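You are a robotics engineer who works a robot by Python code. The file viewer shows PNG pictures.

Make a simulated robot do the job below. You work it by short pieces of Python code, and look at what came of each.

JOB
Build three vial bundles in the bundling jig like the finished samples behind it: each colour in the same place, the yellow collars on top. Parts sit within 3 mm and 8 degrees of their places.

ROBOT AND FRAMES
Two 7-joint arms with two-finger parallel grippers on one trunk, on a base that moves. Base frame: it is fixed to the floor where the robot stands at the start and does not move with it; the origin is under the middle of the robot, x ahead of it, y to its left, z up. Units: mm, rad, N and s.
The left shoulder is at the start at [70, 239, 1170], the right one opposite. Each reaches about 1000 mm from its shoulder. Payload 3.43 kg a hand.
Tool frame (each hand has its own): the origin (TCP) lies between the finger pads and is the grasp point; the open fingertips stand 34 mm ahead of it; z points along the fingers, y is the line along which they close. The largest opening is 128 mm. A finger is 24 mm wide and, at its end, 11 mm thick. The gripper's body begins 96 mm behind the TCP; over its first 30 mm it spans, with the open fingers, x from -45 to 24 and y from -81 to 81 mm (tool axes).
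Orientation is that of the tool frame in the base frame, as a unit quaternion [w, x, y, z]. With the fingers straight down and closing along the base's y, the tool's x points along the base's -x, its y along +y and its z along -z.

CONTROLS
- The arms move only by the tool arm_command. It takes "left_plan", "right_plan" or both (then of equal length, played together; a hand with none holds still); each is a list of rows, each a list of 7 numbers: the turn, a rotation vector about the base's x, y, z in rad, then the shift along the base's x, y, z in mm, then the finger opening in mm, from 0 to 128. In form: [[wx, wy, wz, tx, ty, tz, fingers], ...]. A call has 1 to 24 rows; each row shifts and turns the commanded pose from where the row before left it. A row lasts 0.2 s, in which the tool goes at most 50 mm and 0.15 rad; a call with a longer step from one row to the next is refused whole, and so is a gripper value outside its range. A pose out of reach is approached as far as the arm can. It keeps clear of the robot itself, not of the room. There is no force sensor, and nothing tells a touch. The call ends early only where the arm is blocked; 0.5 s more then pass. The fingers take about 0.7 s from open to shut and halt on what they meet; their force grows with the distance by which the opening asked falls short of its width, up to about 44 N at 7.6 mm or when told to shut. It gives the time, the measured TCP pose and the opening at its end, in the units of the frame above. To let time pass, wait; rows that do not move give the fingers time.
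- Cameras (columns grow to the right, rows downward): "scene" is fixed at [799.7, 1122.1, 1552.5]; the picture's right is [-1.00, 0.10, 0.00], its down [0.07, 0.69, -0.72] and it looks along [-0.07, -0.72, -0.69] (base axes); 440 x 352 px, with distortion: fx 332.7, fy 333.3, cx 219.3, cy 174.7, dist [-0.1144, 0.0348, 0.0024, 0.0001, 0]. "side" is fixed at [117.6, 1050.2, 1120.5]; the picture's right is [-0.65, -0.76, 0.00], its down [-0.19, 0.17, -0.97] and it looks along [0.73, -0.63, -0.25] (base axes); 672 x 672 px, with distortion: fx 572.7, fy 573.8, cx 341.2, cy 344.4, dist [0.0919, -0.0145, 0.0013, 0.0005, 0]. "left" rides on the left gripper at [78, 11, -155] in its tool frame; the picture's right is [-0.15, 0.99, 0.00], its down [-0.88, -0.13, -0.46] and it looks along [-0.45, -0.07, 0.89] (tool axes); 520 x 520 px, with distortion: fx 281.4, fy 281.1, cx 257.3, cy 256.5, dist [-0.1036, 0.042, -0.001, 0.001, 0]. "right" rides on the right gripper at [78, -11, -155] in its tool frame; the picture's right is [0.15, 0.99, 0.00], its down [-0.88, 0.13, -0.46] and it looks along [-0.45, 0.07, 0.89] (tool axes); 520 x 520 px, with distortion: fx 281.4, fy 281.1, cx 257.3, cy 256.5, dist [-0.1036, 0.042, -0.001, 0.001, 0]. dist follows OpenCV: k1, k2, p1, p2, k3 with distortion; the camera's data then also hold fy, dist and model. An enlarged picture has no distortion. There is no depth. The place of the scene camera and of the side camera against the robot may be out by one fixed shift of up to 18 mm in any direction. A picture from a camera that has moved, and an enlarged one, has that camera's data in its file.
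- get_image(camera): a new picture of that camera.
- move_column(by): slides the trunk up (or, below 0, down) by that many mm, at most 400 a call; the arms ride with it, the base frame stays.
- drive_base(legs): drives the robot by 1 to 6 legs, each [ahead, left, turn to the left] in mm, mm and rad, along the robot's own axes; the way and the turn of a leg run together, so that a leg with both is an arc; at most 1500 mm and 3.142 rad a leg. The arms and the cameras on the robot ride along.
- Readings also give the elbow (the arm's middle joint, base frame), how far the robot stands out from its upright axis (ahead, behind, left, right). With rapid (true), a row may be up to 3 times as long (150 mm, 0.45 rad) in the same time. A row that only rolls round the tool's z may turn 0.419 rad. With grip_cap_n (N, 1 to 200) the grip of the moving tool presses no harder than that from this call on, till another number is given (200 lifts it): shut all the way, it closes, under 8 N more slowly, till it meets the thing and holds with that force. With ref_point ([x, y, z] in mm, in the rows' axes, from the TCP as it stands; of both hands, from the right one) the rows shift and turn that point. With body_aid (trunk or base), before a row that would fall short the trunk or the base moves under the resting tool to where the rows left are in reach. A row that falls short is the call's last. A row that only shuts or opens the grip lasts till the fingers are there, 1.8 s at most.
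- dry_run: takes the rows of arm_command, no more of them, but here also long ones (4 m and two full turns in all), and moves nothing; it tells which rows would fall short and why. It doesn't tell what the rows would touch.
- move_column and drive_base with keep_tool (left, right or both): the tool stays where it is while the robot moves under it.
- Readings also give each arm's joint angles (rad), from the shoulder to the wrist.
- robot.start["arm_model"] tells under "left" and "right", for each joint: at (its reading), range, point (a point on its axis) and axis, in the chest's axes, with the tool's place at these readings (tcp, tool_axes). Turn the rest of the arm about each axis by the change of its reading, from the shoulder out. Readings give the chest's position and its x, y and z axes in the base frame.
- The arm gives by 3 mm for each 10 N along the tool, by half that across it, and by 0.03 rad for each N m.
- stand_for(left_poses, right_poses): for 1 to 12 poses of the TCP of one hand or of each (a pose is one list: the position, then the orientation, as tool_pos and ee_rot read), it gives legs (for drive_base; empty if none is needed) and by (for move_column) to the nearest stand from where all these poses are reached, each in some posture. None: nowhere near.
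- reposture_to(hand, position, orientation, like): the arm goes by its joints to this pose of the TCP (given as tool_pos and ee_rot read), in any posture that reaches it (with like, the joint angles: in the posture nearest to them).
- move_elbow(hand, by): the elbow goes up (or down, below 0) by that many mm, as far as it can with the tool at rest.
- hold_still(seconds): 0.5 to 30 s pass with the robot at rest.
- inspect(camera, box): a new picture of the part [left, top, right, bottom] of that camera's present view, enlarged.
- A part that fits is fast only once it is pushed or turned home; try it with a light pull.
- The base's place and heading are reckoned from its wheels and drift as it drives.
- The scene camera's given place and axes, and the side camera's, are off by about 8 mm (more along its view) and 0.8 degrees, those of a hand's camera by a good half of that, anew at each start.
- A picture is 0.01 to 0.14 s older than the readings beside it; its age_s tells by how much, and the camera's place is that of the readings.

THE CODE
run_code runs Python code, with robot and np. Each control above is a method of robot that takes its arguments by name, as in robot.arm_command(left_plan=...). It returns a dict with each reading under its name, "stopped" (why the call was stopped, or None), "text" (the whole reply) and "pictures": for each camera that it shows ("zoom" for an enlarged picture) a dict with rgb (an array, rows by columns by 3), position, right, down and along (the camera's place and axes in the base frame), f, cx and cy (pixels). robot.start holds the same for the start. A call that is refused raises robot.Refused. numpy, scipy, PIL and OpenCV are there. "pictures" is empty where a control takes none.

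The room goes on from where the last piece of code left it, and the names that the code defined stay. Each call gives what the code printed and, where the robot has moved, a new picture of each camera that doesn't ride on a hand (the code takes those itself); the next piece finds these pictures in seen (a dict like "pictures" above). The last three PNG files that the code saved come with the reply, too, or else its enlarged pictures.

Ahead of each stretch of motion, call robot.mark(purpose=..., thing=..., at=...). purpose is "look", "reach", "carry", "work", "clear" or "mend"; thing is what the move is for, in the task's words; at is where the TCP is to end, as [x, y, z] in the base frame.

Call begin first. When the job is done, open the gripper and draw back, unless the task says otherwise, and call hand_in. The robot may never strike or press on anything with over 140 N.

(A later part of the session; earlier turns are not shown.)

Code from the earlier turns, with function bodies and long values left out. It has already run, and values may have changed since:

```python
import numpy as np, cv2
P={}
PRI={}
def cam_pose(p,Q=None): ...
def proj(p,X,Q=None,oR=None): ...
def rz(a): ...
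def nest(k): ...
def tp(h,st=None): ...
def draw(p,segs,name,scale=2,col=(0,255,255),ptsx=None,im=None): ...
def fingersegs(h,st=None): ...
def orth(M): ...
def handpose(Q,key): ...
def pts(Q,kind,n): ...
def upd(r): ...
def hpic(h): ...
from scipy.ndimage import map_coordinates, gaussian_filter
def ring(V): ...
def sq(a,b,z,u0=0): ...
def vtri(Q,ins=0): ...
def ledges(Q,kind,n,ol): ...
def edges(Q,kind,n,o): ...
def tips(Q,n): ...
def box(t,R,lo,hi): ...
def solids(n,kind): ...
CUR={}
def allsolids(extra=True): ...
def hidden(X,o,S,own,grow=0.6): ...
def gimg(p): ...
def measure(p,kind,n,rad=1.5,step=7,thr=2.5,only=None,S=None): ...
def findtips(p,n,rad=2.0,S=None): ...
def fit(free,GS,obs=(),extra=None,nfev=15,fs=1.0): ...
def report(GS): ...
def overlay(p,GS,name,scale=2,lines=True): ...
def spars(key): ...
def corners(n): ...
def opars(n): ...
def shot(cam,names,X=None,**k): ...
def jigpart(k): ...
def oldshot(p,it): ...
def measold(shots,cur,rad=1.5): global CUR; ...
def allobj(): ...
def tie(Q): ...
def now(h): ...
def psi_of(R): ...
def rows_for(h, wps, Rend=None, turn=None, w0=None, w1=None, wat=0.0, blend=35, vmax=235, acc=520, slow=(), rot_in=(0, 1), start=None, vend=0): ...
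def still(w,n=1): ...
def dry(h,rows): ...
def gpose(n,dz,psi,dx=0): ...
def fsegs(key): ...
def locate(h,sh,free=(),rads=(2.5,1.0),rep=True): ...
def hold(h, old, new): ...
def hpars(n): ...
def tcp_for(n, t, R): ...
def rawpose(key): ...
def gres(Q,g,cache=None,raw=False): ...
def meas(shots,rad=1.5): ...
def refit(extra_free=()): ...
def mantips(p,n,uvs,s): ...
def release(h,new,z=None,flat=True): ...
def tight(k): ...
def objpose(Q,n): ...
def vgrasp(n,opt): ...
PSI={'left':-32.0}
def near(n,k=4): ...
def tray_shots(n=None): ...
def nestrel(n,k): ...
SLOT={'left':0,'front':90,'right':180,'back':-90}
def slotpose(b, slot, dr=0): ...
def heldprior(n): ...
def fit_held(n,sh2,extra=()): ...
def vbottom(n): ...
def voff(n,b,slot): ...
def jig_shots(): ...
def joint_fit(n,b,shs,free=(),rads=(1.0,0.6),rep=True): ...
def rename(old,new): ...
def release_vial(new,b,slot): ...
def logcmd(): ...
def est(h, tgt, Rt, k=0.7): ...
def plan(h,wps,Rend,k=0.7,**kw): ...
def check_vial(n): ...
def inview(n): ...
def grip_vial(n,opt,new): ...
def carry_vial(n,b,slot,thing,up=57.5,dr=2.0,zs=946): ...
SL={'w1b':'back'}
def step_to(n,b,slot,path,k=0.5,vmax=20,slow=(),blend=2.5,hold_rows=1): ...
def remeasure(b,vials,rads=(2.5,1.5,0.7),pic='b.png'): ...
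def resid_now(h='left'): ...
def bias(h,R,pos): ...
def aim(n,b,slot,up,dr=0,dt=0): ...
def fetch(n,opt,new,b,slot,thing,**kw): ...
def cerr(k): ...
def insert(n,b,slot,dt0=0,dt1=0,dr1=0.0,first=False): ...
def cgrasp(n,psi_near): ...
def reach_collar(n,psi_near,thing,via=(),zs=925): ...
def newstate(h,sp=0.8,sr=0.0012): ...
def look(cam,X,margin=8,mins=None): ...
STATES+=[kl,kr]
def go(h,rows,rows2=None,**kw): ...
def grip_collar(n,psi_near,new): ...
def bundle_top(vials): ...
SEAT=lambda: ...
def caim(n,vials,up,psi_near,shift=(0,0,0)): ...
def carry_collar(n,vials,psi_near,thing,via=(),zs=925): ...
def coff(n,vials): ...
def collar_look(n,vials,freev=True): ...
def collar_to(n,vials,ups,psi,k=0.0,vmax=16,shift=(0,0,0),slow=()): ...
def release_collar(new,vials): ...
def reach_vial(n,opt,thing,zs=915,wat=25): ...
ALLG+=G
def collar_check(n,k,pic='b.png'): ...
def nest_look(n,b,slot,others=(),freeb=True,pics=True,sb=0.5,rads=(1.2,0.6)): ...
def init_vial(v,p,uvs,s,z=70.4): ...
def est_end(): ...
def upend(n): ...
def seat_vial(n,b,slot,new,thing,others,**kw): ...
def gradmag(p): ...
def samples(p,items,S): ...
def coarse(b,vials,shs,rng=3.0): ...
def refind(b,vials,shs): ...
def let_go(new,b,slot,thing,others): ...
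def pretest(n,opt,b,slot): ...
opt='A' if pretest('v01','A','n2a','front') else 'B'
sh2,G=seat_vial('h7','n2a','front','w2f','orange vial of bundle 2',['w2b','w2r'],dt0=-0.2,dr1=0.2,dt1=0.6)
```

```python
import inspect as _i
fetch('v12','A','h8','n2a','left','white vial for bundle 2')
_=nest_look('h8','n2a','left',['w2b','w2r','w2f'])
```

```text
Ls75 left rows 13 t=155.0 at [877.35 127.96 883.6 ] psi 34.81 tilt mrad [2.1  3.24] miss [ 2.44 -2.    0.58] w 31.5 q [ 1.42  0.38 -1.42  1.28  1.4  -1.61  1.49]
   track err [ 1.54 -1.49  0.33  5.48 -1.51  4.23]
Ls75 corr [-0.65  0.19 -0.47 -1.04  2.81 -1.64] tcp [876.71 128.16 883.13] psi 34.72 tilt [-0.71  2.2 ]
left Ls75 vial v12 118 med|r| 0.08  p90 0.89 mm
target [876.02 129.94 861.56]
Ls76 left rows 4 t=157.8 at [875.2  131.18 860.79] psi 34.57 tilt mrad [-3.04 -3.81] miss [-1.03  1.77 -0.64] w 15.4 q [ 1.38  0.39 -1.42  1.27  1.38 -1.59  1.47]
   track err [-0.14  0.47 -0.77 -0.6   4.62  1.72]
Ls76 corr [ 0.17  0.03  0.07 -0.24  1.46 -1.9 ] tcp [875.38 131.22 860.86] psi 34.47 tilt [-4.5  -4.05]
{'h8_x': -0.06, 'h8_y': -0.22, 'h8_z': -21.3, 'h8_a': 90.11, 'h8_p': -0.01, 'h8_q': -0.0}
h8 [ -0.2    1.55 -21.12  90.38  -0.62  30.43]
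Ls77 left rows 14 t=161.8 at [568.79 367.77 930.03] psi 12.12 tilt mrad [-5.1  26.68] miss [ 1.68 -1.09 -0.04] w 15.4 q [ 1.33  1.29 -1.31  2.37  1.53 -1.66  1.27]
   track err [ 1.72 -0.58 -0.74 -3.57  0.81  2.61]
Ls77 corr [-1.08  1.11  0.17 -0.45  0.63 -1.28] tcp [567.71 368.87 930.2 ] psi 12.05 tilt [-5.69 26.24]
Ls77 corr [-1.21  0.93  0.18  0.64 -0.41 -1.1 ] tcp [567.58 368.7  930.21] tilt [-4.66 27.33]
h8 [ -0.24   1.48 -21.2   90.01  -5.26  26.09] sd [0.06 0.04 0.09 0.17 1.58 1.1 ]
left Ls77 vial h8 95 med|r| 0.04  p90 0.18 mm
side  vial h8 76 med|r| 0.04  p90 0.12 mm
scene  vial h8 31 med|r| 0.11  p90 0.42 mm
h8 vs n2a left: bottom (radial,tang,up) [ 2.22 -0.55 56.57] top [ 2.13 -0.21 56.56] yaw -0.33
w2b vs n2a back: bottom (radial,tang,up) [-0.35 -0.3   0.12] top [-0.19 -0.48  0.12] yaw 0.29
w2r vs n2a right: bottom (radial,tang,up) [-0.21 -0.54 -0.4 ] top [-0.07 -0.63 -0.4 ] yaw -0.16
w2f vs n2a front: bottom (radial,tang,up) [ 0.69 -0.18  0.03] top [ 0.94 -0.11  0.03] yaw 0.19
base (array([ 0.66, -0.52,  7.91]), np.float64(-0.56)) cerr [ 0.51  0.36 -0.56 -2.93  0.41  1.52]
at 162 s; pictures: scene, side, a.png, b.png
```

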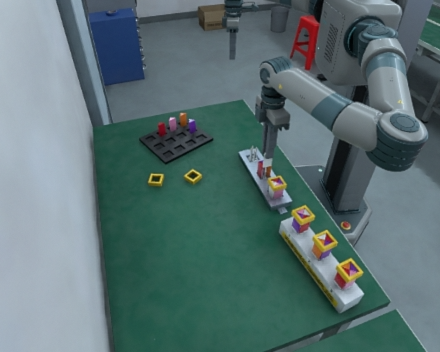

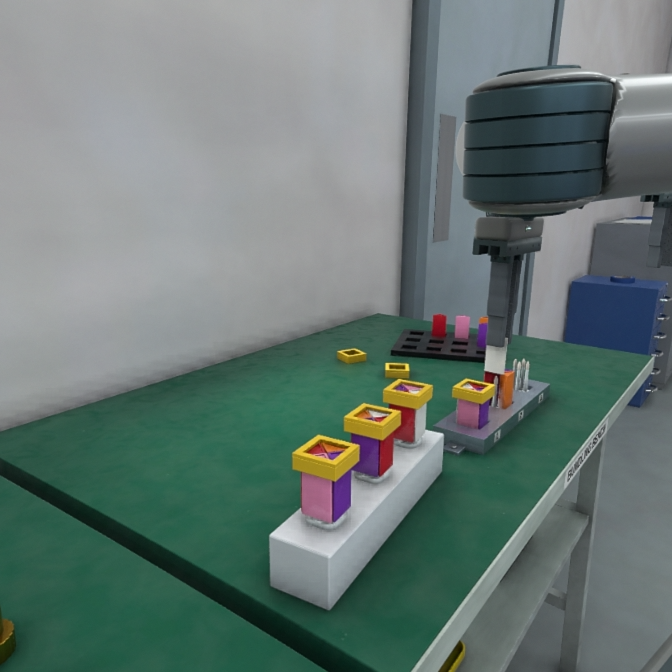

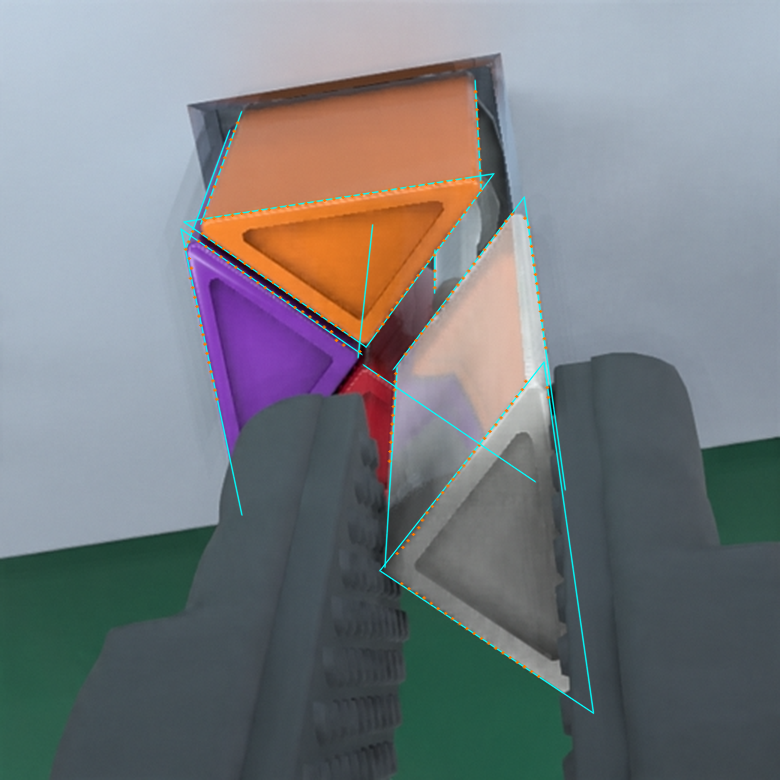

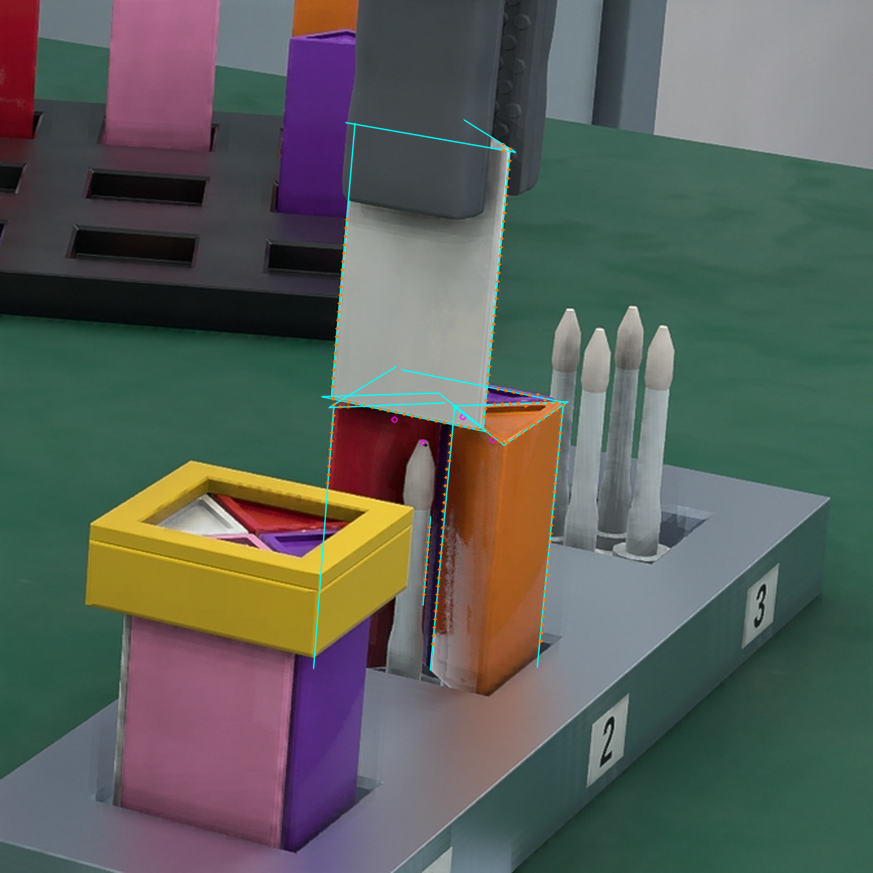

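```python
robot.mark(purpose='carry',thing='white vial for bundle 2',at=(now('left')[0]-[0,0,42]).round(1).tolist())
_=seat_vial('h8','n2a','left','w2l','white vial of bundle 2',['w2b','w2r','w2f'],dr1=-0.3)
```

```text
expected end error [ 0.45  0.24  0.24 -3.16  2.    0.41]
Ls78 left rows 9 t=163.8 at [568.81 364.11 889.7 ] psi 12.93 tilt mrad [-7.05 25.53] miss [ 0.69 -2.35  1.74] w 15.4 q [ 1.24  1.28 -1.35  2.35  1.43 -1.6   1.29]
   track err [ 1.2  -2.    1.19 -1.91 -1.96  0.09]
Ls78 corr [-0.47  1.23 -0.46 -0.65  0.57 -0.83] tcp [568.34 365.34 889.24] psi 12.88 tilt [-7.6  24.88]
Ls78 corr [-0.61  1.13 -0.44  0.22 -1.04 -0.72] tcp [568.19 365.24 889.26] tilt [-6.   25.75]
h8 [ -0.36   1.56 -21.06  90.32  -3.81  25.04] sd [0.06 0.04 0.1  0.2  3.22 1.14]
left Ls78 vial h8 68 med|r| 0.03  p90 0.16 mm
side  vial h8 31 med|r| 0.06  p90 0.12 mm
scene  vial h8 19 med|r| 0.18  p90 0.63 mm
h8 vs n2a left: bottom (radial,tang,up) [-1.26 -0.09 15.75] top [-1.34  0.12 15.75] yaw 0.81
w2b vs n2a back: bottom (radial,tang,up) [-0.43 -0.74  0.09] top [-0.37 -0.8   0.09] yaw 0.89
w2r vs n2a right: bottom (radial,tang,up) [ 0.65 -2.39 -0.03] top [ 0.25 -2.28 -0.04] yaw 0.78
w2f vs n2a front: bottom (radial,tang,up) [ 0.81  0.42 -0.65] top [ 0.48  0.6  -0.66] yaw -0.81
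base (array([ 0.66, -0.52,  7.91]), np.float64(-0.56)) cerr [ 0.58 -0.87  0.74 -1.69 -3.   -0.64]
h8 vs n2a left: bottom (radial,tang,up) [-1.26 -0.09 15.75] top [-1.34  0.12 15.75] yaw 0.81
Ls79 left rows 1 t=164.5 at [568.09 364.83 889.78] psi 12.99 tilt mrad [-8.41 24.54] miss [-0.1  -0.4   0.53] w 22.6 q [ 1.24  1.28 -1.35  2.35  1.43 -1.59  1.29]
   track err [ 0.48 -1.27  1.27 -2.89 -0.63  1.1 ]
Ls79 corr [ 0.04  0.96 -0.52 -0.12  0.62 -1.83] tcp [568.13 365.8  889.26] psi 12.88 tilt [-8.98 24.44]
coarse (np.float64(0.75), np.float64(0.5))
w2b vs n2a back: bottom (radial,tang,up) [ 0.64 -0.11  0.6 ] top [ 0.44 -0.22  0.6 ] yaw 2.36
w2r vs n2a right: bottom (radial,tang,up) [-0.14  0.03  0.06] top [0.13 0.15 0.06] yaw 0.21
w2f vs n2a front: bottom (radial,tang,up) [-0.1   0.22  0.01] top [-0.03  0.24  0.01] yaw -0.17
w2l vs n2a left: bottom (radial,tang,up) [-0.03 -1.38 -0.4 ] top [ 0.07 -0.14 -0.41] yaw 0.29
base (array([0.75, 0.5 , 7.91]), np.float64(0.0))
at 165 s; pictures: scene, side, c.png, a.png, b.png
```

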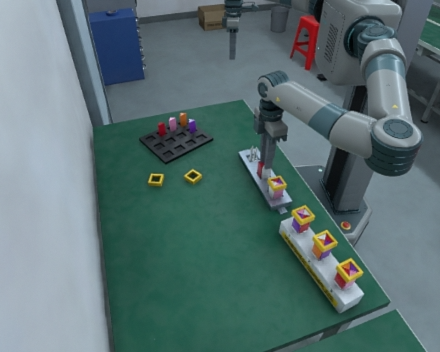

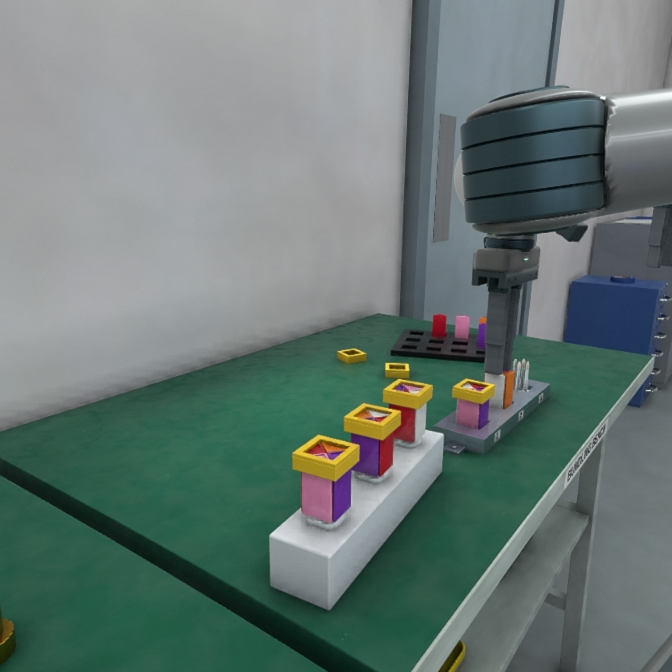

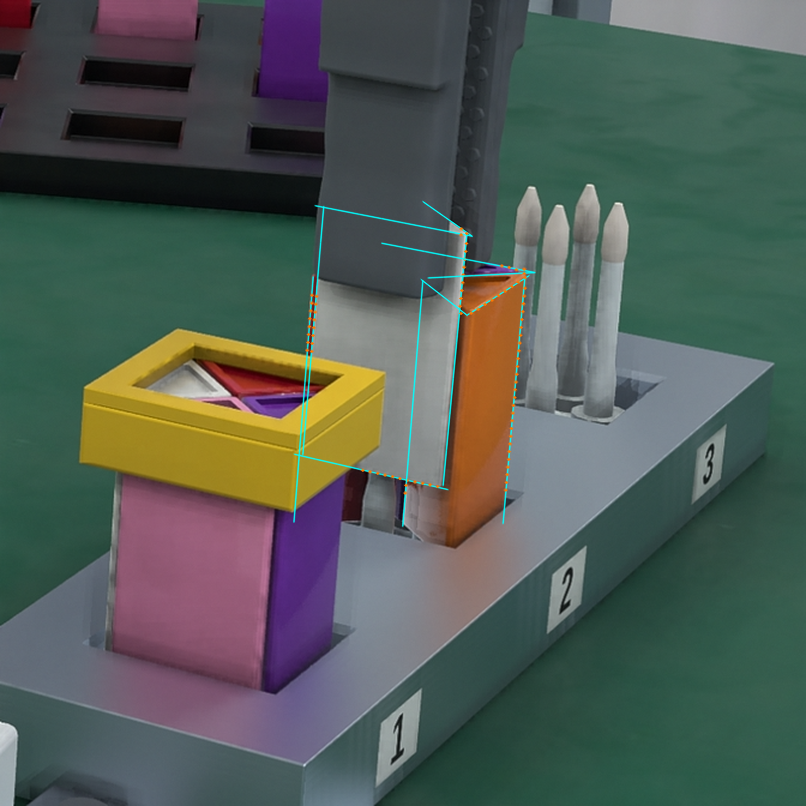

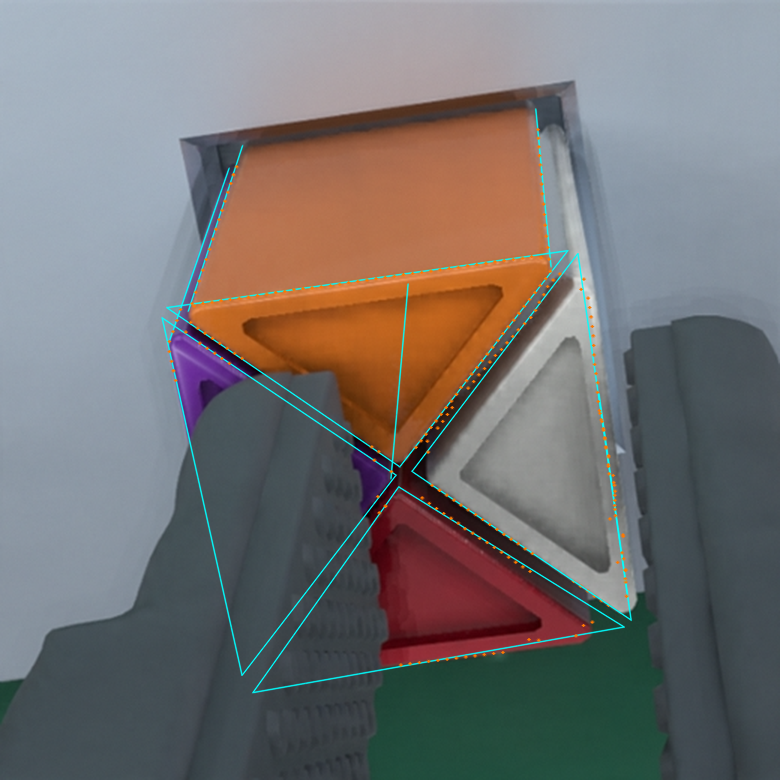

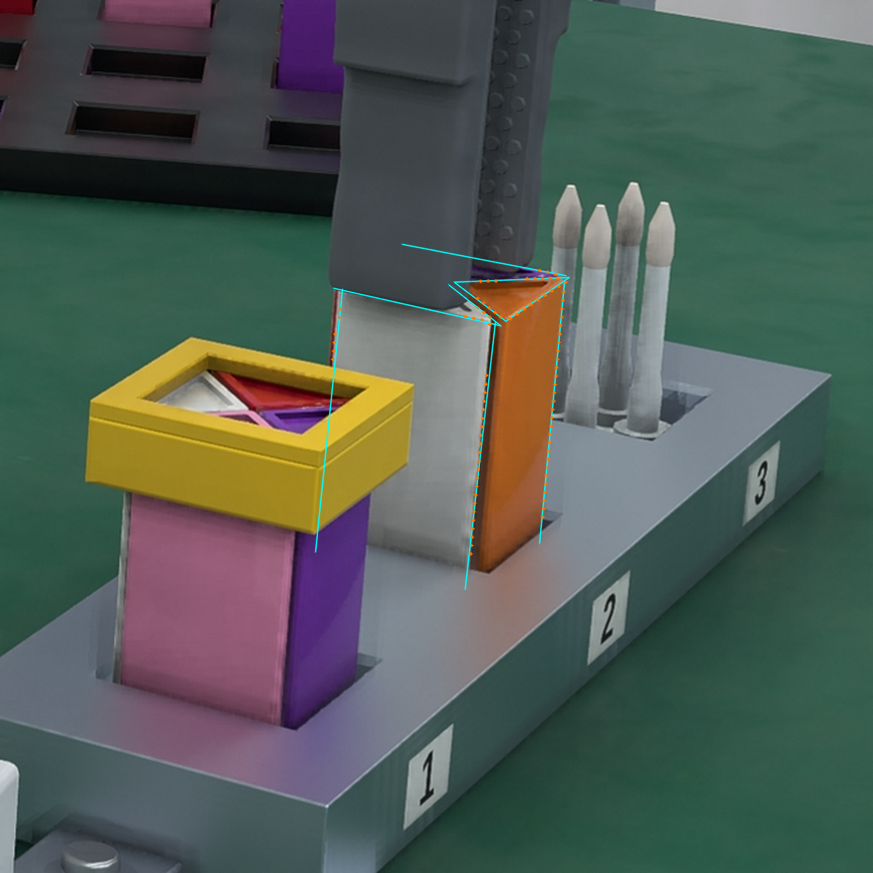

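```python
B2=['w2b','w2r','w2f','w2l']
print({a:round(P[a],3) for a in hpars('w2l')},{a:PRI.get(a) for a in hpars('w2l')})
t,R=objpose(P,'w2l'); d=R[:,0]*0.9
P['w2l_x']+=d[0]; P['w2l_y']+=d[1]
sh2=[shot(c,B2) for c in ('left','side','scene')]
for rad in (0.6,0.5):
    G=meas(sh2,rad); fit(sum([hpars(v) for v in B2],[]),G)
report(G)
for v in B2: voff(v,'n2a',SL[v])
overlay(sh2[0]['p'],G,'a.png',1.5)
print(cgrasp('cA',13)[::2],cgrasp('cB',13)[::2])
```

```text
{'w2l_x': np.float64(566.201), 'w2l_y': np.float64(368.476), 'w2l_z': np.float64(69.996), 'w2l_a': np.float64(1.802), 'w2l_p': -0.023, 'w2l_q': 0.002} {'w2l_x': (np.float64(566.0812510472335), 0.8), 'w2l_y': (np.float64(368.37862078877333), 0.8), 'w2l_z': (np.float64(70.40846399573445), 0.6), 'w2l_a': (np.float64(1.7969290121046648), 0.05), 'w2l_p': (0, 0.012), 'w2l_q': (0, 0.012)}
left Ls79 vial w2b 47 med|r| 0.04  p90 0.14 mm
left Ls79 vial w2r 16 med|r| 0.03  p90 0.05 mm
left Ls79 vial w2f 106 med|r| 0.06  p90 0.10 mm
left Ls79 vial w2l 94 med|r| 0.05  p90 0.21 mm
side  vial w2r 3 med|r| 0.06  p90 0.13 mm
side  vial w2f 50 med|r| 0.07  p90 0.14 mm
side  vial w2l 41 med|r| 0.10  p90 0.22 mm
scene  vial w2b 21 med|r| 0.28  p90 1.22 mm
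scene  vial w2r 1 med|r| 0.57  p90 0.57 mm
scene  vial w2l 20 med|r| 0.47  p90 0.76 mm
w2b vs n2a back: bottom (radial,tang,up) [ 1.17 -0.05  0.23] top [ 0.68 -0.15  0.22] yaw 0.01
w2r vs n2a right: bottom (radial,tang,up) [0.   0.18 0.12] top [0.27 0.19 0.12] yaw -0.45
w2f vs n2a front: bottom (radial,tang,up) [-0.07  0.22 -0.02] top [-0.04  0.24 -0.02] yaw -0.10
w2l vs n2a left: bottom (radial,tang,up) [ 1.05 -0.27  0.02] top [ 0.87 -0.84  0.02] yaw -0.26
(array([799.23, 330.98, 818.59]), np.float64(44.54253155235042)) (array([920.88, 333.53, 818.59]), np.float64(-10.128032150657177))
at 165 s; pictures: a.png
```

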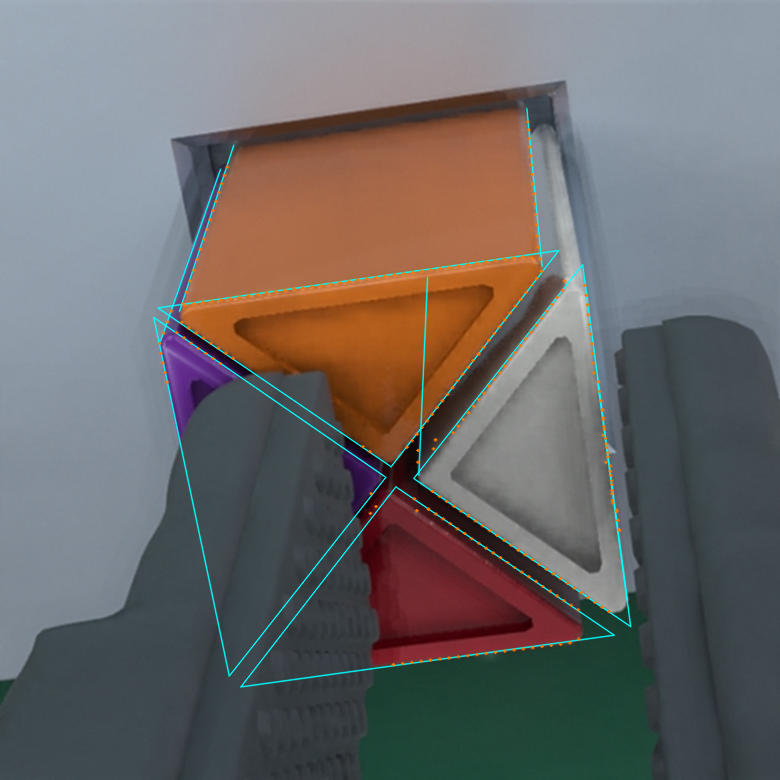

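```python
reach_collar('cB',13,'yellow collar for bundle 2')
sh=[shot('left',['cB'])]+[shot('left',[c]) for c in ('cA',) if inview(c)]
tight(CUR['left']); G=locate('left',sh); overlay(sh[0]['p'],G,'a.png',1.2); print(cgrasp('cB',13)[0], now('left')[0])
```

```text
Ls80 left rows 12 t=168.2 at [921.95 331.42 840.51] psi -10.22 tilt mrad [-0.84 -1.43] miss [ 0.92 -1.98 -2.68] w 59.3 q [ 1.37  0.58 -1.4   1.02  1.39 -1.53  0.25]
   track err [ 1.44 -2.29 -1.92 -2.01  2.26 -1.25]
left Ls80 collar cB 375 med|r| 0.05  p90 0.14 mm
left Ls80 collar cA 340 med|r| 0.04  p90 0.09 mm
Ls80 corr [-1.11  1.68  0.6  -0.02 -0.09 -1.89] tcp [920.84 333.1  841.11] psi -10.33 tilt [-0.76 -1.45]
[920.88 333.53 818.59] [920.84 333.1  841.11]
at 168 s; pictures: scene, side, a.png
```

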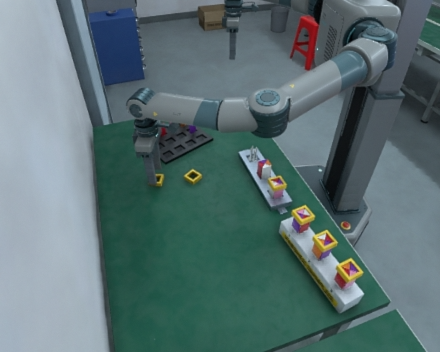

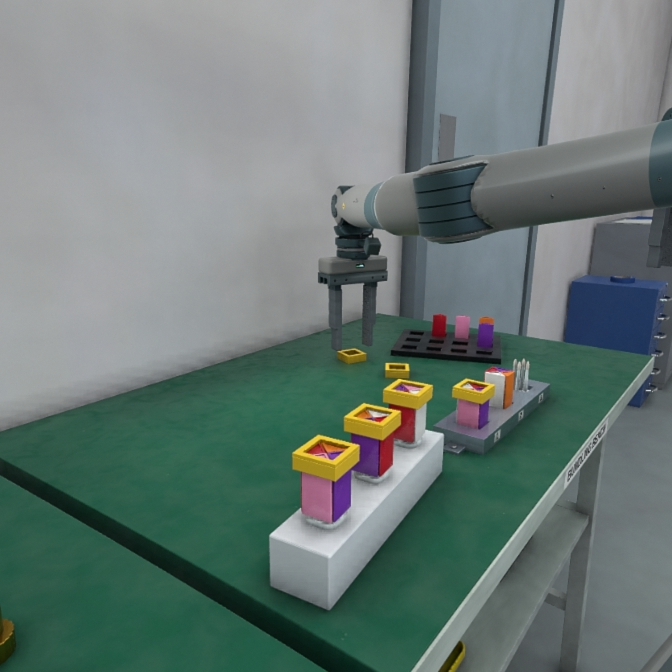

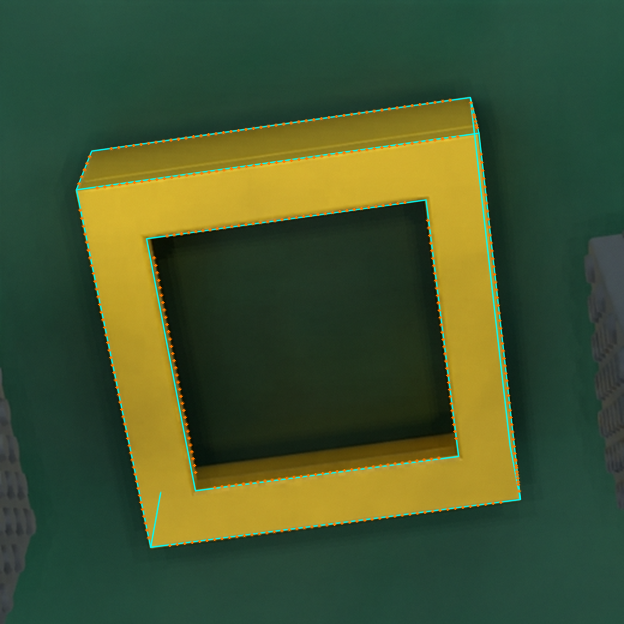

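```python
print('nest pitch',np.linalg.norm(nest(1)-nest(2)),np.linalg.norm(nest(3)-nest(2)))
assert np.linalg.norm(nest(1)-nest(2))>75
ALLG.extend(G); STATES.append(CUR['left'])
grip_collar('cB',13,'k2')
carry_collar('k2',B2,13,'yellow collar for bundle 2')
_=collar_look('k2',B2)
for v in B2: voff(v,'n2a',SL[v])
```

```text
nest pitch 89.94047546121428 89.94047546121428
Ls81 left rows 4 t=170.4 at [922.48 334.99 819.36] psi -10.05 tilt mrad [ 1.45 -0.56] miss [1.61 1.52 1.  ] w 41.4 q [ 1.34  0.57 -1.42  0.99  1.39 -1.49  0.24]
   track err [ 1.94  0.91 -0.32 -2.45  0.57 -1.18]
{'k2_x': -1.38, 'k2_y': -1.7, 'k2_z': -37.27, 'k2_a': -90.08, 'k2_p': -0.0, 'k2_q': 0.0}
left Ls81 collar k2 330 med|r| 0.05  p90 0.09 mm
k2 [  0.37   0.15 -36.28 -89.91   0.7    1.87]
Ls82 left rows 13 t=173.6 at [566.33 359.54 894.19] psi 12.57 tilt mrad [-0.69  1.05] miss [-3.61 -0.08  1.12] w 41.4 q [ 1.28  1.29 -1.37  2.37  1.46 -1.57  1.29]
   track err [-1.67  0.83  0.81  0.76 -0.44 -1.28]
Ls82 corr [ 0.3   0.63 -0.17 -1.59  0.39 -0.34] tcp [566.62 360.17 894.02] psi 12.55 tilt [-1.08 -0.54]
Ls82 corr [ 0.28  0.61 -0.16 -1.46  0.3  -0.34] tcp [566.61 360.15 894.02] tilt [-0.99 -0.41]
k2 [  0.45   0.23 -36.24 -89.9    4.05   5.41] sd [0.04 0.03 0.07 0.07 1.77 2.02]
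left Ls82 collar k2 294 med|r| 0.05  p90 0.09 mm
side  collar k2 83 med|r| 0.08  p90 0.27 mm
scene  collar k2 46 med|r| 0.10  p90 0.27 mm
k2 vs bundle (u,v,up) [ 2.56  1.34 16.95] yaw 0.28 tilt mrad [-1.78 -5.76]
bundle top in jig frame [ 0.42  0.08 70.3 ]
w2b vs n2a back: bottom (radial,tang,up) [ 1.03 -0.56  0.19] top [ 0.63 -0.75  0.19] yaw -1.38
w2r vs n2a right: bottom (radial,tang,up) [-0.04 -0.03  0.03] top [ 0.25 -0.05  0.03] yaw -0.28
w2f vs n2a front: bottom (radial,tang,up) [-0.08  0.19  0.12] top [-0.21  0.5   0.12] yaw -0.29
w2l vs n2a left: bottom (radial,tang,up) [ 0.09 -0.59  0.15] top [ 0.18 -0.91  0.15] yaw -0.36
at 174 s; pictures: scene, side, c.png, a.png, b.png
```

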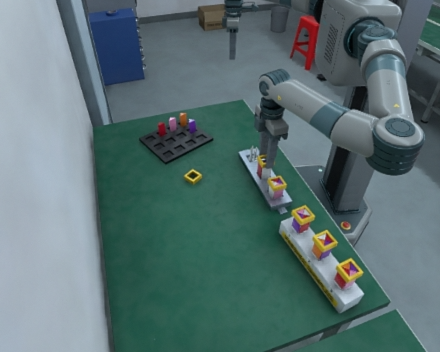

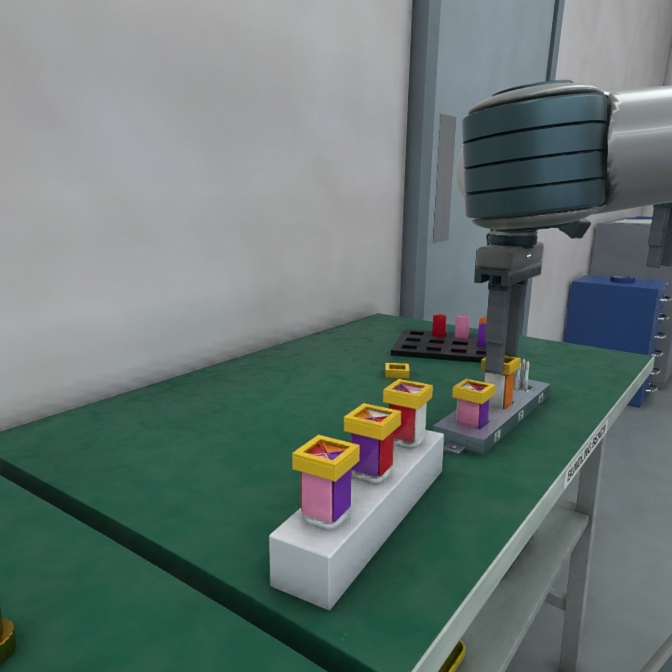

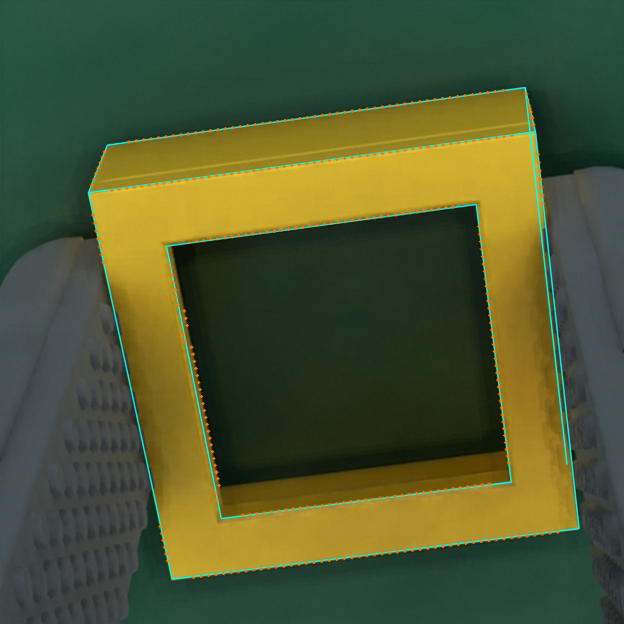

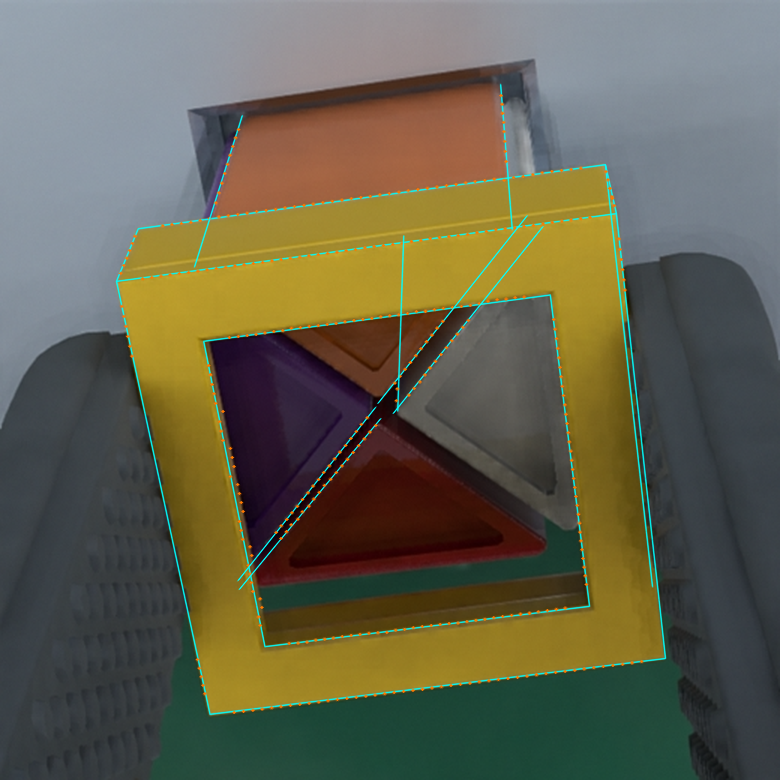

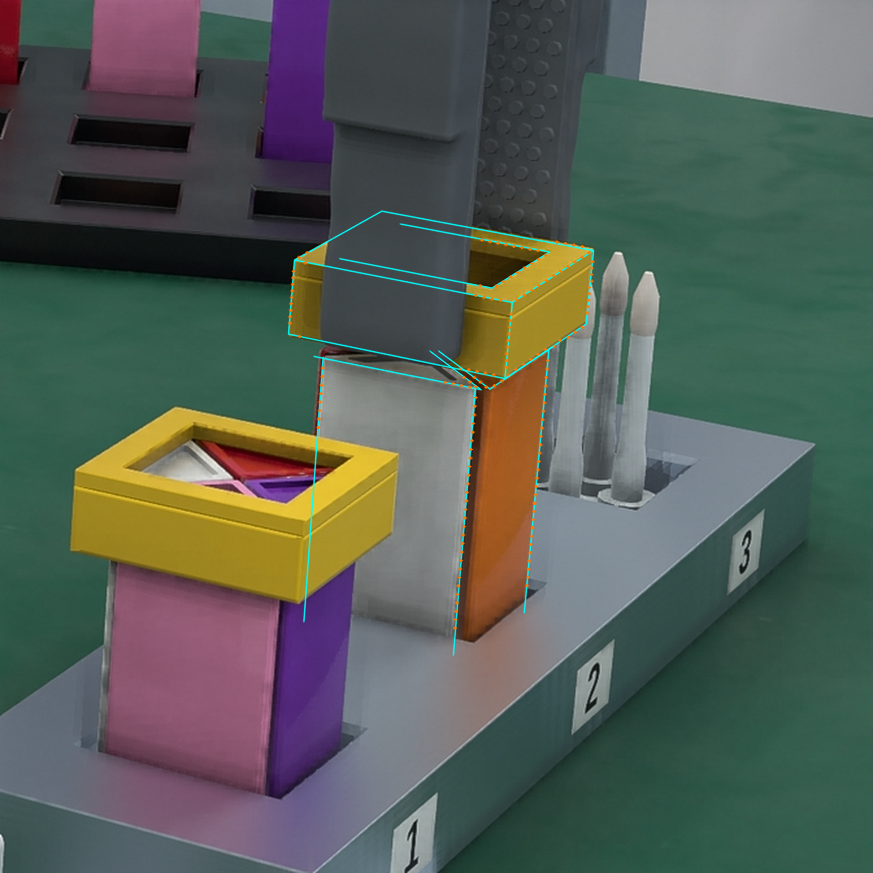

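```python
collar_to('k2',B2,[SEAT()+3.5,SEAT()+1.2],13,k=0.2)
_=collar_look('k2',B2)
```

```text
Ls83 left rows 3 t=174.5 at [569.12 357.68 889.52] psi 12.59 tilt mrad [-1.36 -1.43] miss [ 0.82 -0.71 -0.35] w 41.4 q [ 1.28  1.28 -1.38  2.36  1.45 -1.57  1.29]
   track err [-0.57  0.73  0.29  3.8  -1.53  4.16]
Ls83 corr [ 0.21  0.19  0.7  -0.35  0.42 -1.16] tcp [569.33 357.87 890.22] psi 12.52 tilt [-1.79 -1.78]
Ls83 corr [ 0.16  0.07  0.71  0.62 -0.05 -0.95] tcp [569.29 357.75 890.23] tilt [-1.32 -0.81]
k2 [  0.46   0.2  -36.28 -89.88   4.04   5.08] sd [0.03 0.03 0.06 0.07 1.77 2.  ]
left Ls83 collar k2 291 med|r| 0.05  p90 0.09 mm
side  collar k2 83 med|r| 0.07  p90 0.22 mm
scene  collar k2 46 med|r| 0.11  p90 0.32 mm
k2 vs bundle (u,v,up) [-0.37 -0.72 13.12] yaw 0.19 tilt mrad [-1.51 -5.03]
bundle top in jig frame [ 0.37  0.07 70.3 ]
at 175 s; pictures: scene, side, a.png, b.png
```

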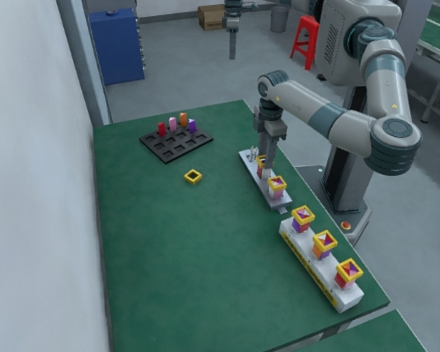

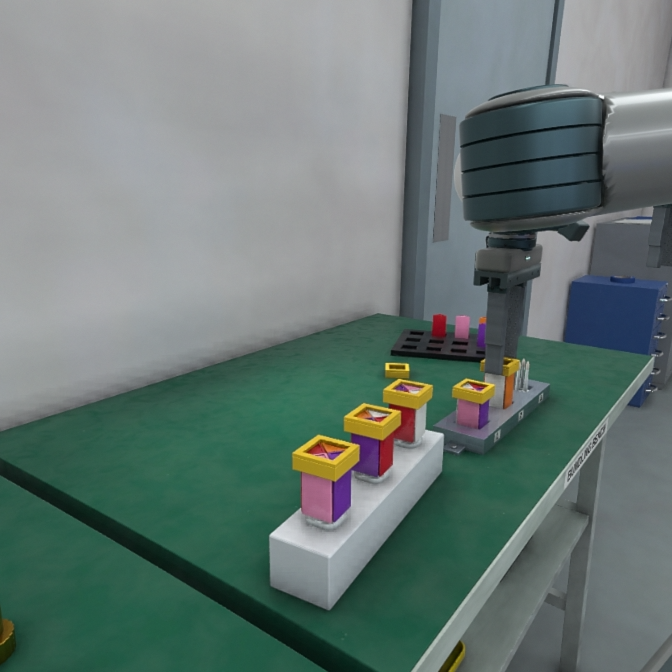

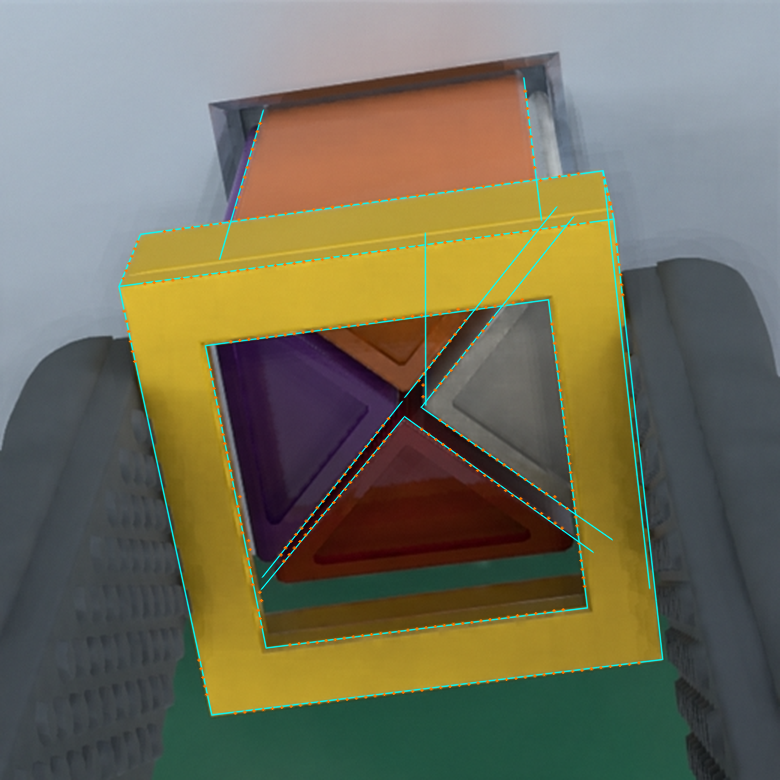

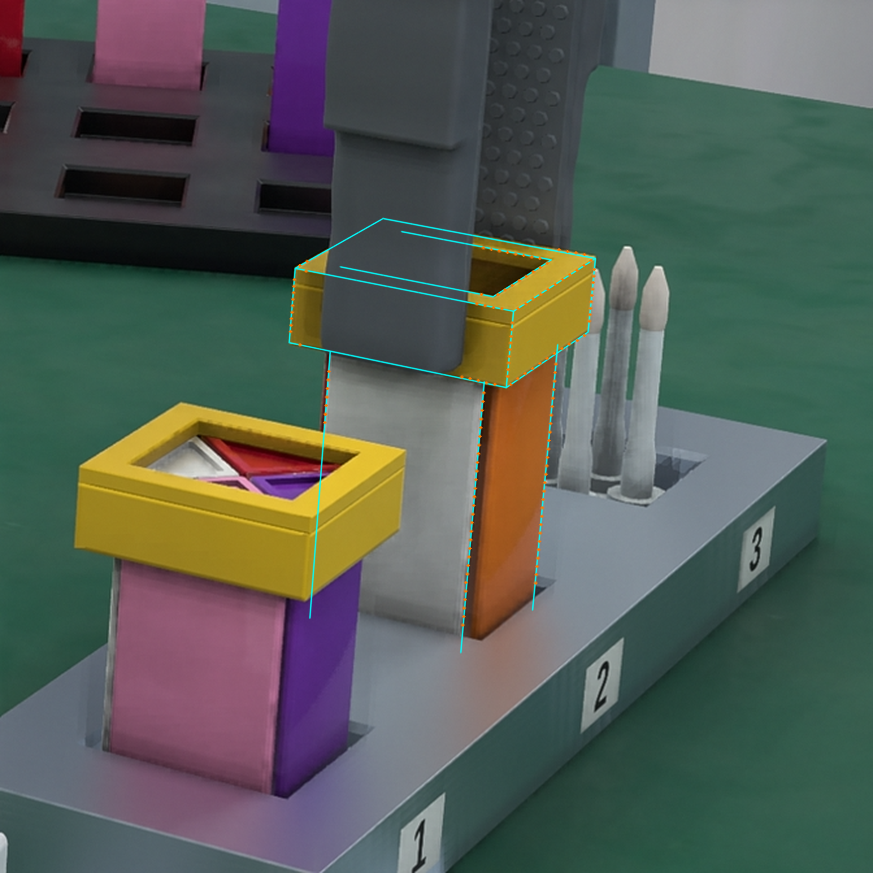

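```python
robot.mark(purpose='work',thing='yellow collar of bundle 2',at=(now('left')[0]-[0,0,13]).round(1).tolist())
collar_to('k2',B2,[SEAT()+0.3,-1.5],13,k=0.0,vmax=18)
_=collar_look('k2',B2)
```

```text
Ls84 left rows 6 t=175.8 at [569.87 357.63 877.9 ] psi 12.13 tilt mrad [-0.07 -6.14] miss [ 1.31 -0.5   2.29] w 41.4 q [ 1.25  1.28 -1.39  2.35  1.42 -1.54  1.27]
   track err [ 0.9   0.3   3.29  4.09 -4.38 -0.46]
Ls84 corr [-1.16  1.42 -0.81 -1.19  0.56 -2.09] tcp [568.7  359.06 877.09] psi 12.01 tilt [-0.65 -7.33]
Ls84 corr [-1.13  1.36 -0.81 -0.73  0.89 -1.96] tcp [568.73 359.   877.09] tilt [-0.98 -6.87]
k2 [  0.48   0.2  -36.33 -89.91   4.45   4.07] sd [0.03 0.03 0.06 0.07 1.82 2.04]
left Ls84 collar k2 305 med|r| 0.06  p90 0.09 mm
side  collar k2 84 med|r| 0.09  p90 0.24 mm
scene  collar k2 44 med|r| 0.12  p90 0.26 mm
k2 vs bundle (u,v,up) [ 0.57 -0.44 -0.07] yaw -0.26 tilt mrad [-2.51  1.96]
bundle top in jig frame [ 0.55  0.07 70.3 ]
at 176 s; pictures: scene, side, a.png, b.png
```

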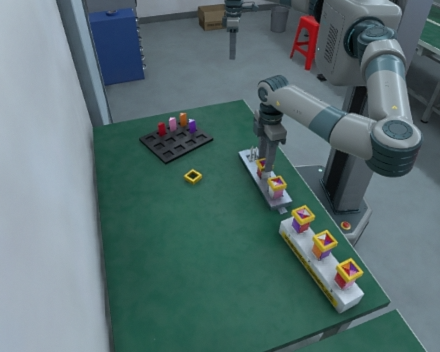

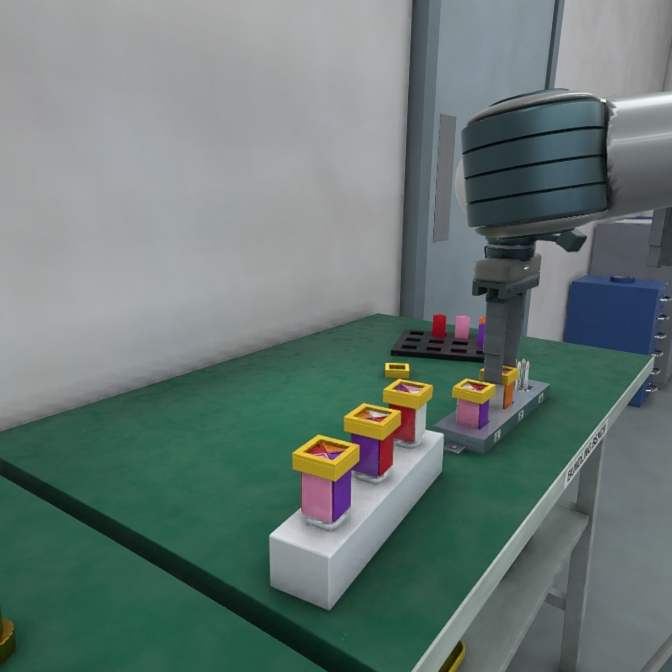

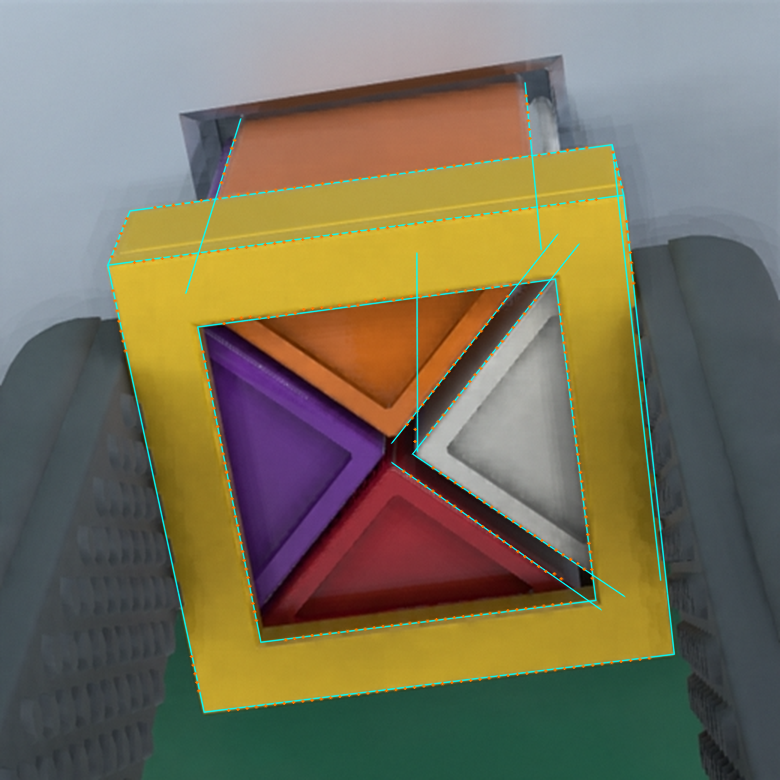

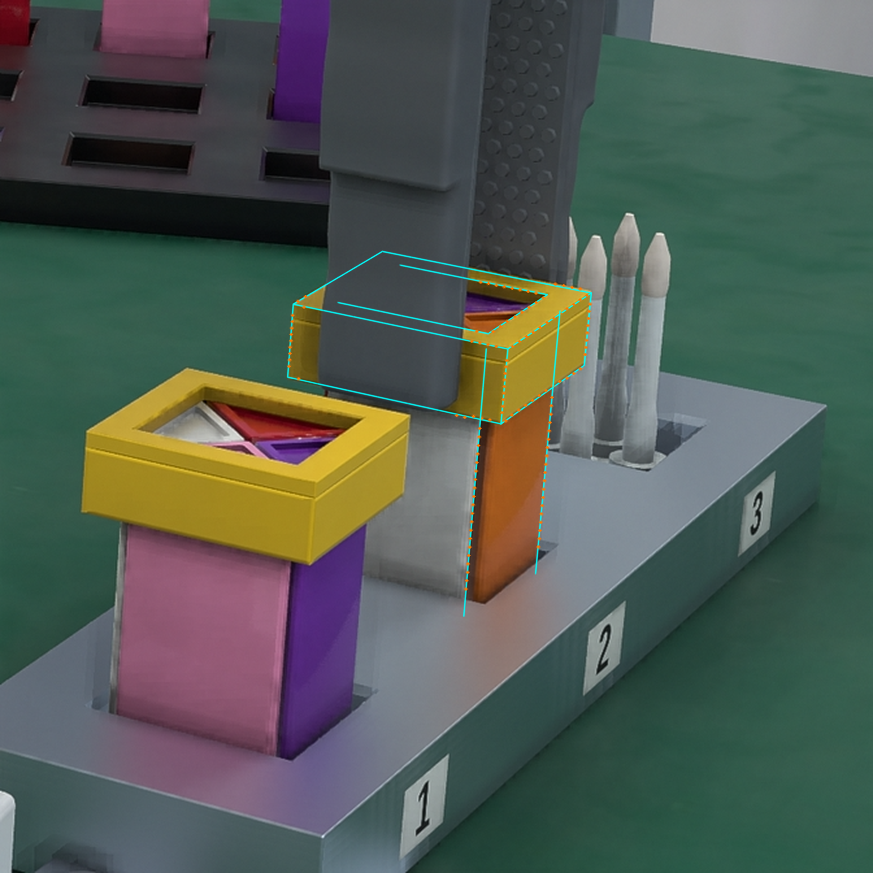

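```python
for v,o,s in [('v10','A','back'),('v21','B','right'),('v22','B','front'),('v20','A','left')]:
    print(v,o,s,vgrasp(v,o)[0],vgrasp(v,o)[2])
release_collar('K2',B2)
robot.mark(purpose='clear',thing='yellow collar of bundle 2',at=now('left')[0].round(1).tolist())
go('left',still(54))
reach_vial('v10','A','purple vial for bundle 3',zs=920,wat=70)
G=check_vial('v10'); print(now('left')[0])
collar_check('K2',2)
```

```text
v10 A back [793.83  73.2  861.55] 34.73824851583953
v21 B right [868.99  52.32 861.48] -145.23526611347202
v22 B front [910.07  80.68 861.46] -145.18362676285943
v20 A left [827.91  23.92 861.49] 34.73085925040944
Ls85 left rows 1 t=176.7 at [568.7  357.89 874.81] psi 12.13 tilt mrad [-1.16 -7.69] miss [-0.04 -1.11 -2.28] w 54.5 q [ 1.24  1.28 -1.39  2.35  1.41 -1.53  1.27]
   track err [-0.27  0.55  0.19  2.54 -3.29 -0.56]
Ls86 left rows 13 t=180.4 at [795.15  72.73 882.35] psi 34.69 tilt mrad [ 0.53 -0.64] miss [ 1.57 -0.58 -0.89] w 32.3 q [ 1.38  0.39 -1.42  1.58  1.4  -1.65  1.77]
   track err [ 1.31 -0.03 -0.69 -0.01  0.24 -1.02]
Ls86 corr [-1.06  1.08  0.6   1.2   2.26 -0.59] tcp [794.08  73.81 882.95] psi 34.66 tilt [-1.74  0.56]
left Ls86 vial v10 119 med|r| 0.11  p90 0.44 mm
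target [793.83  73.2  861.55]
[794.08  73.81 882.95]
side  collar K2 189 med|r| 0.10  p90 0.22 mm
scene  collar K2 97 med|r| 0.08  p90 0.23 mm
K2 (array([ 1.04, -0.33, 58.9 ]), np.float64(-0.77)) tilt 0.001126380033232785 0.002122008754054921
at 180 s; pictures: scene, side, a.png, b.png
```

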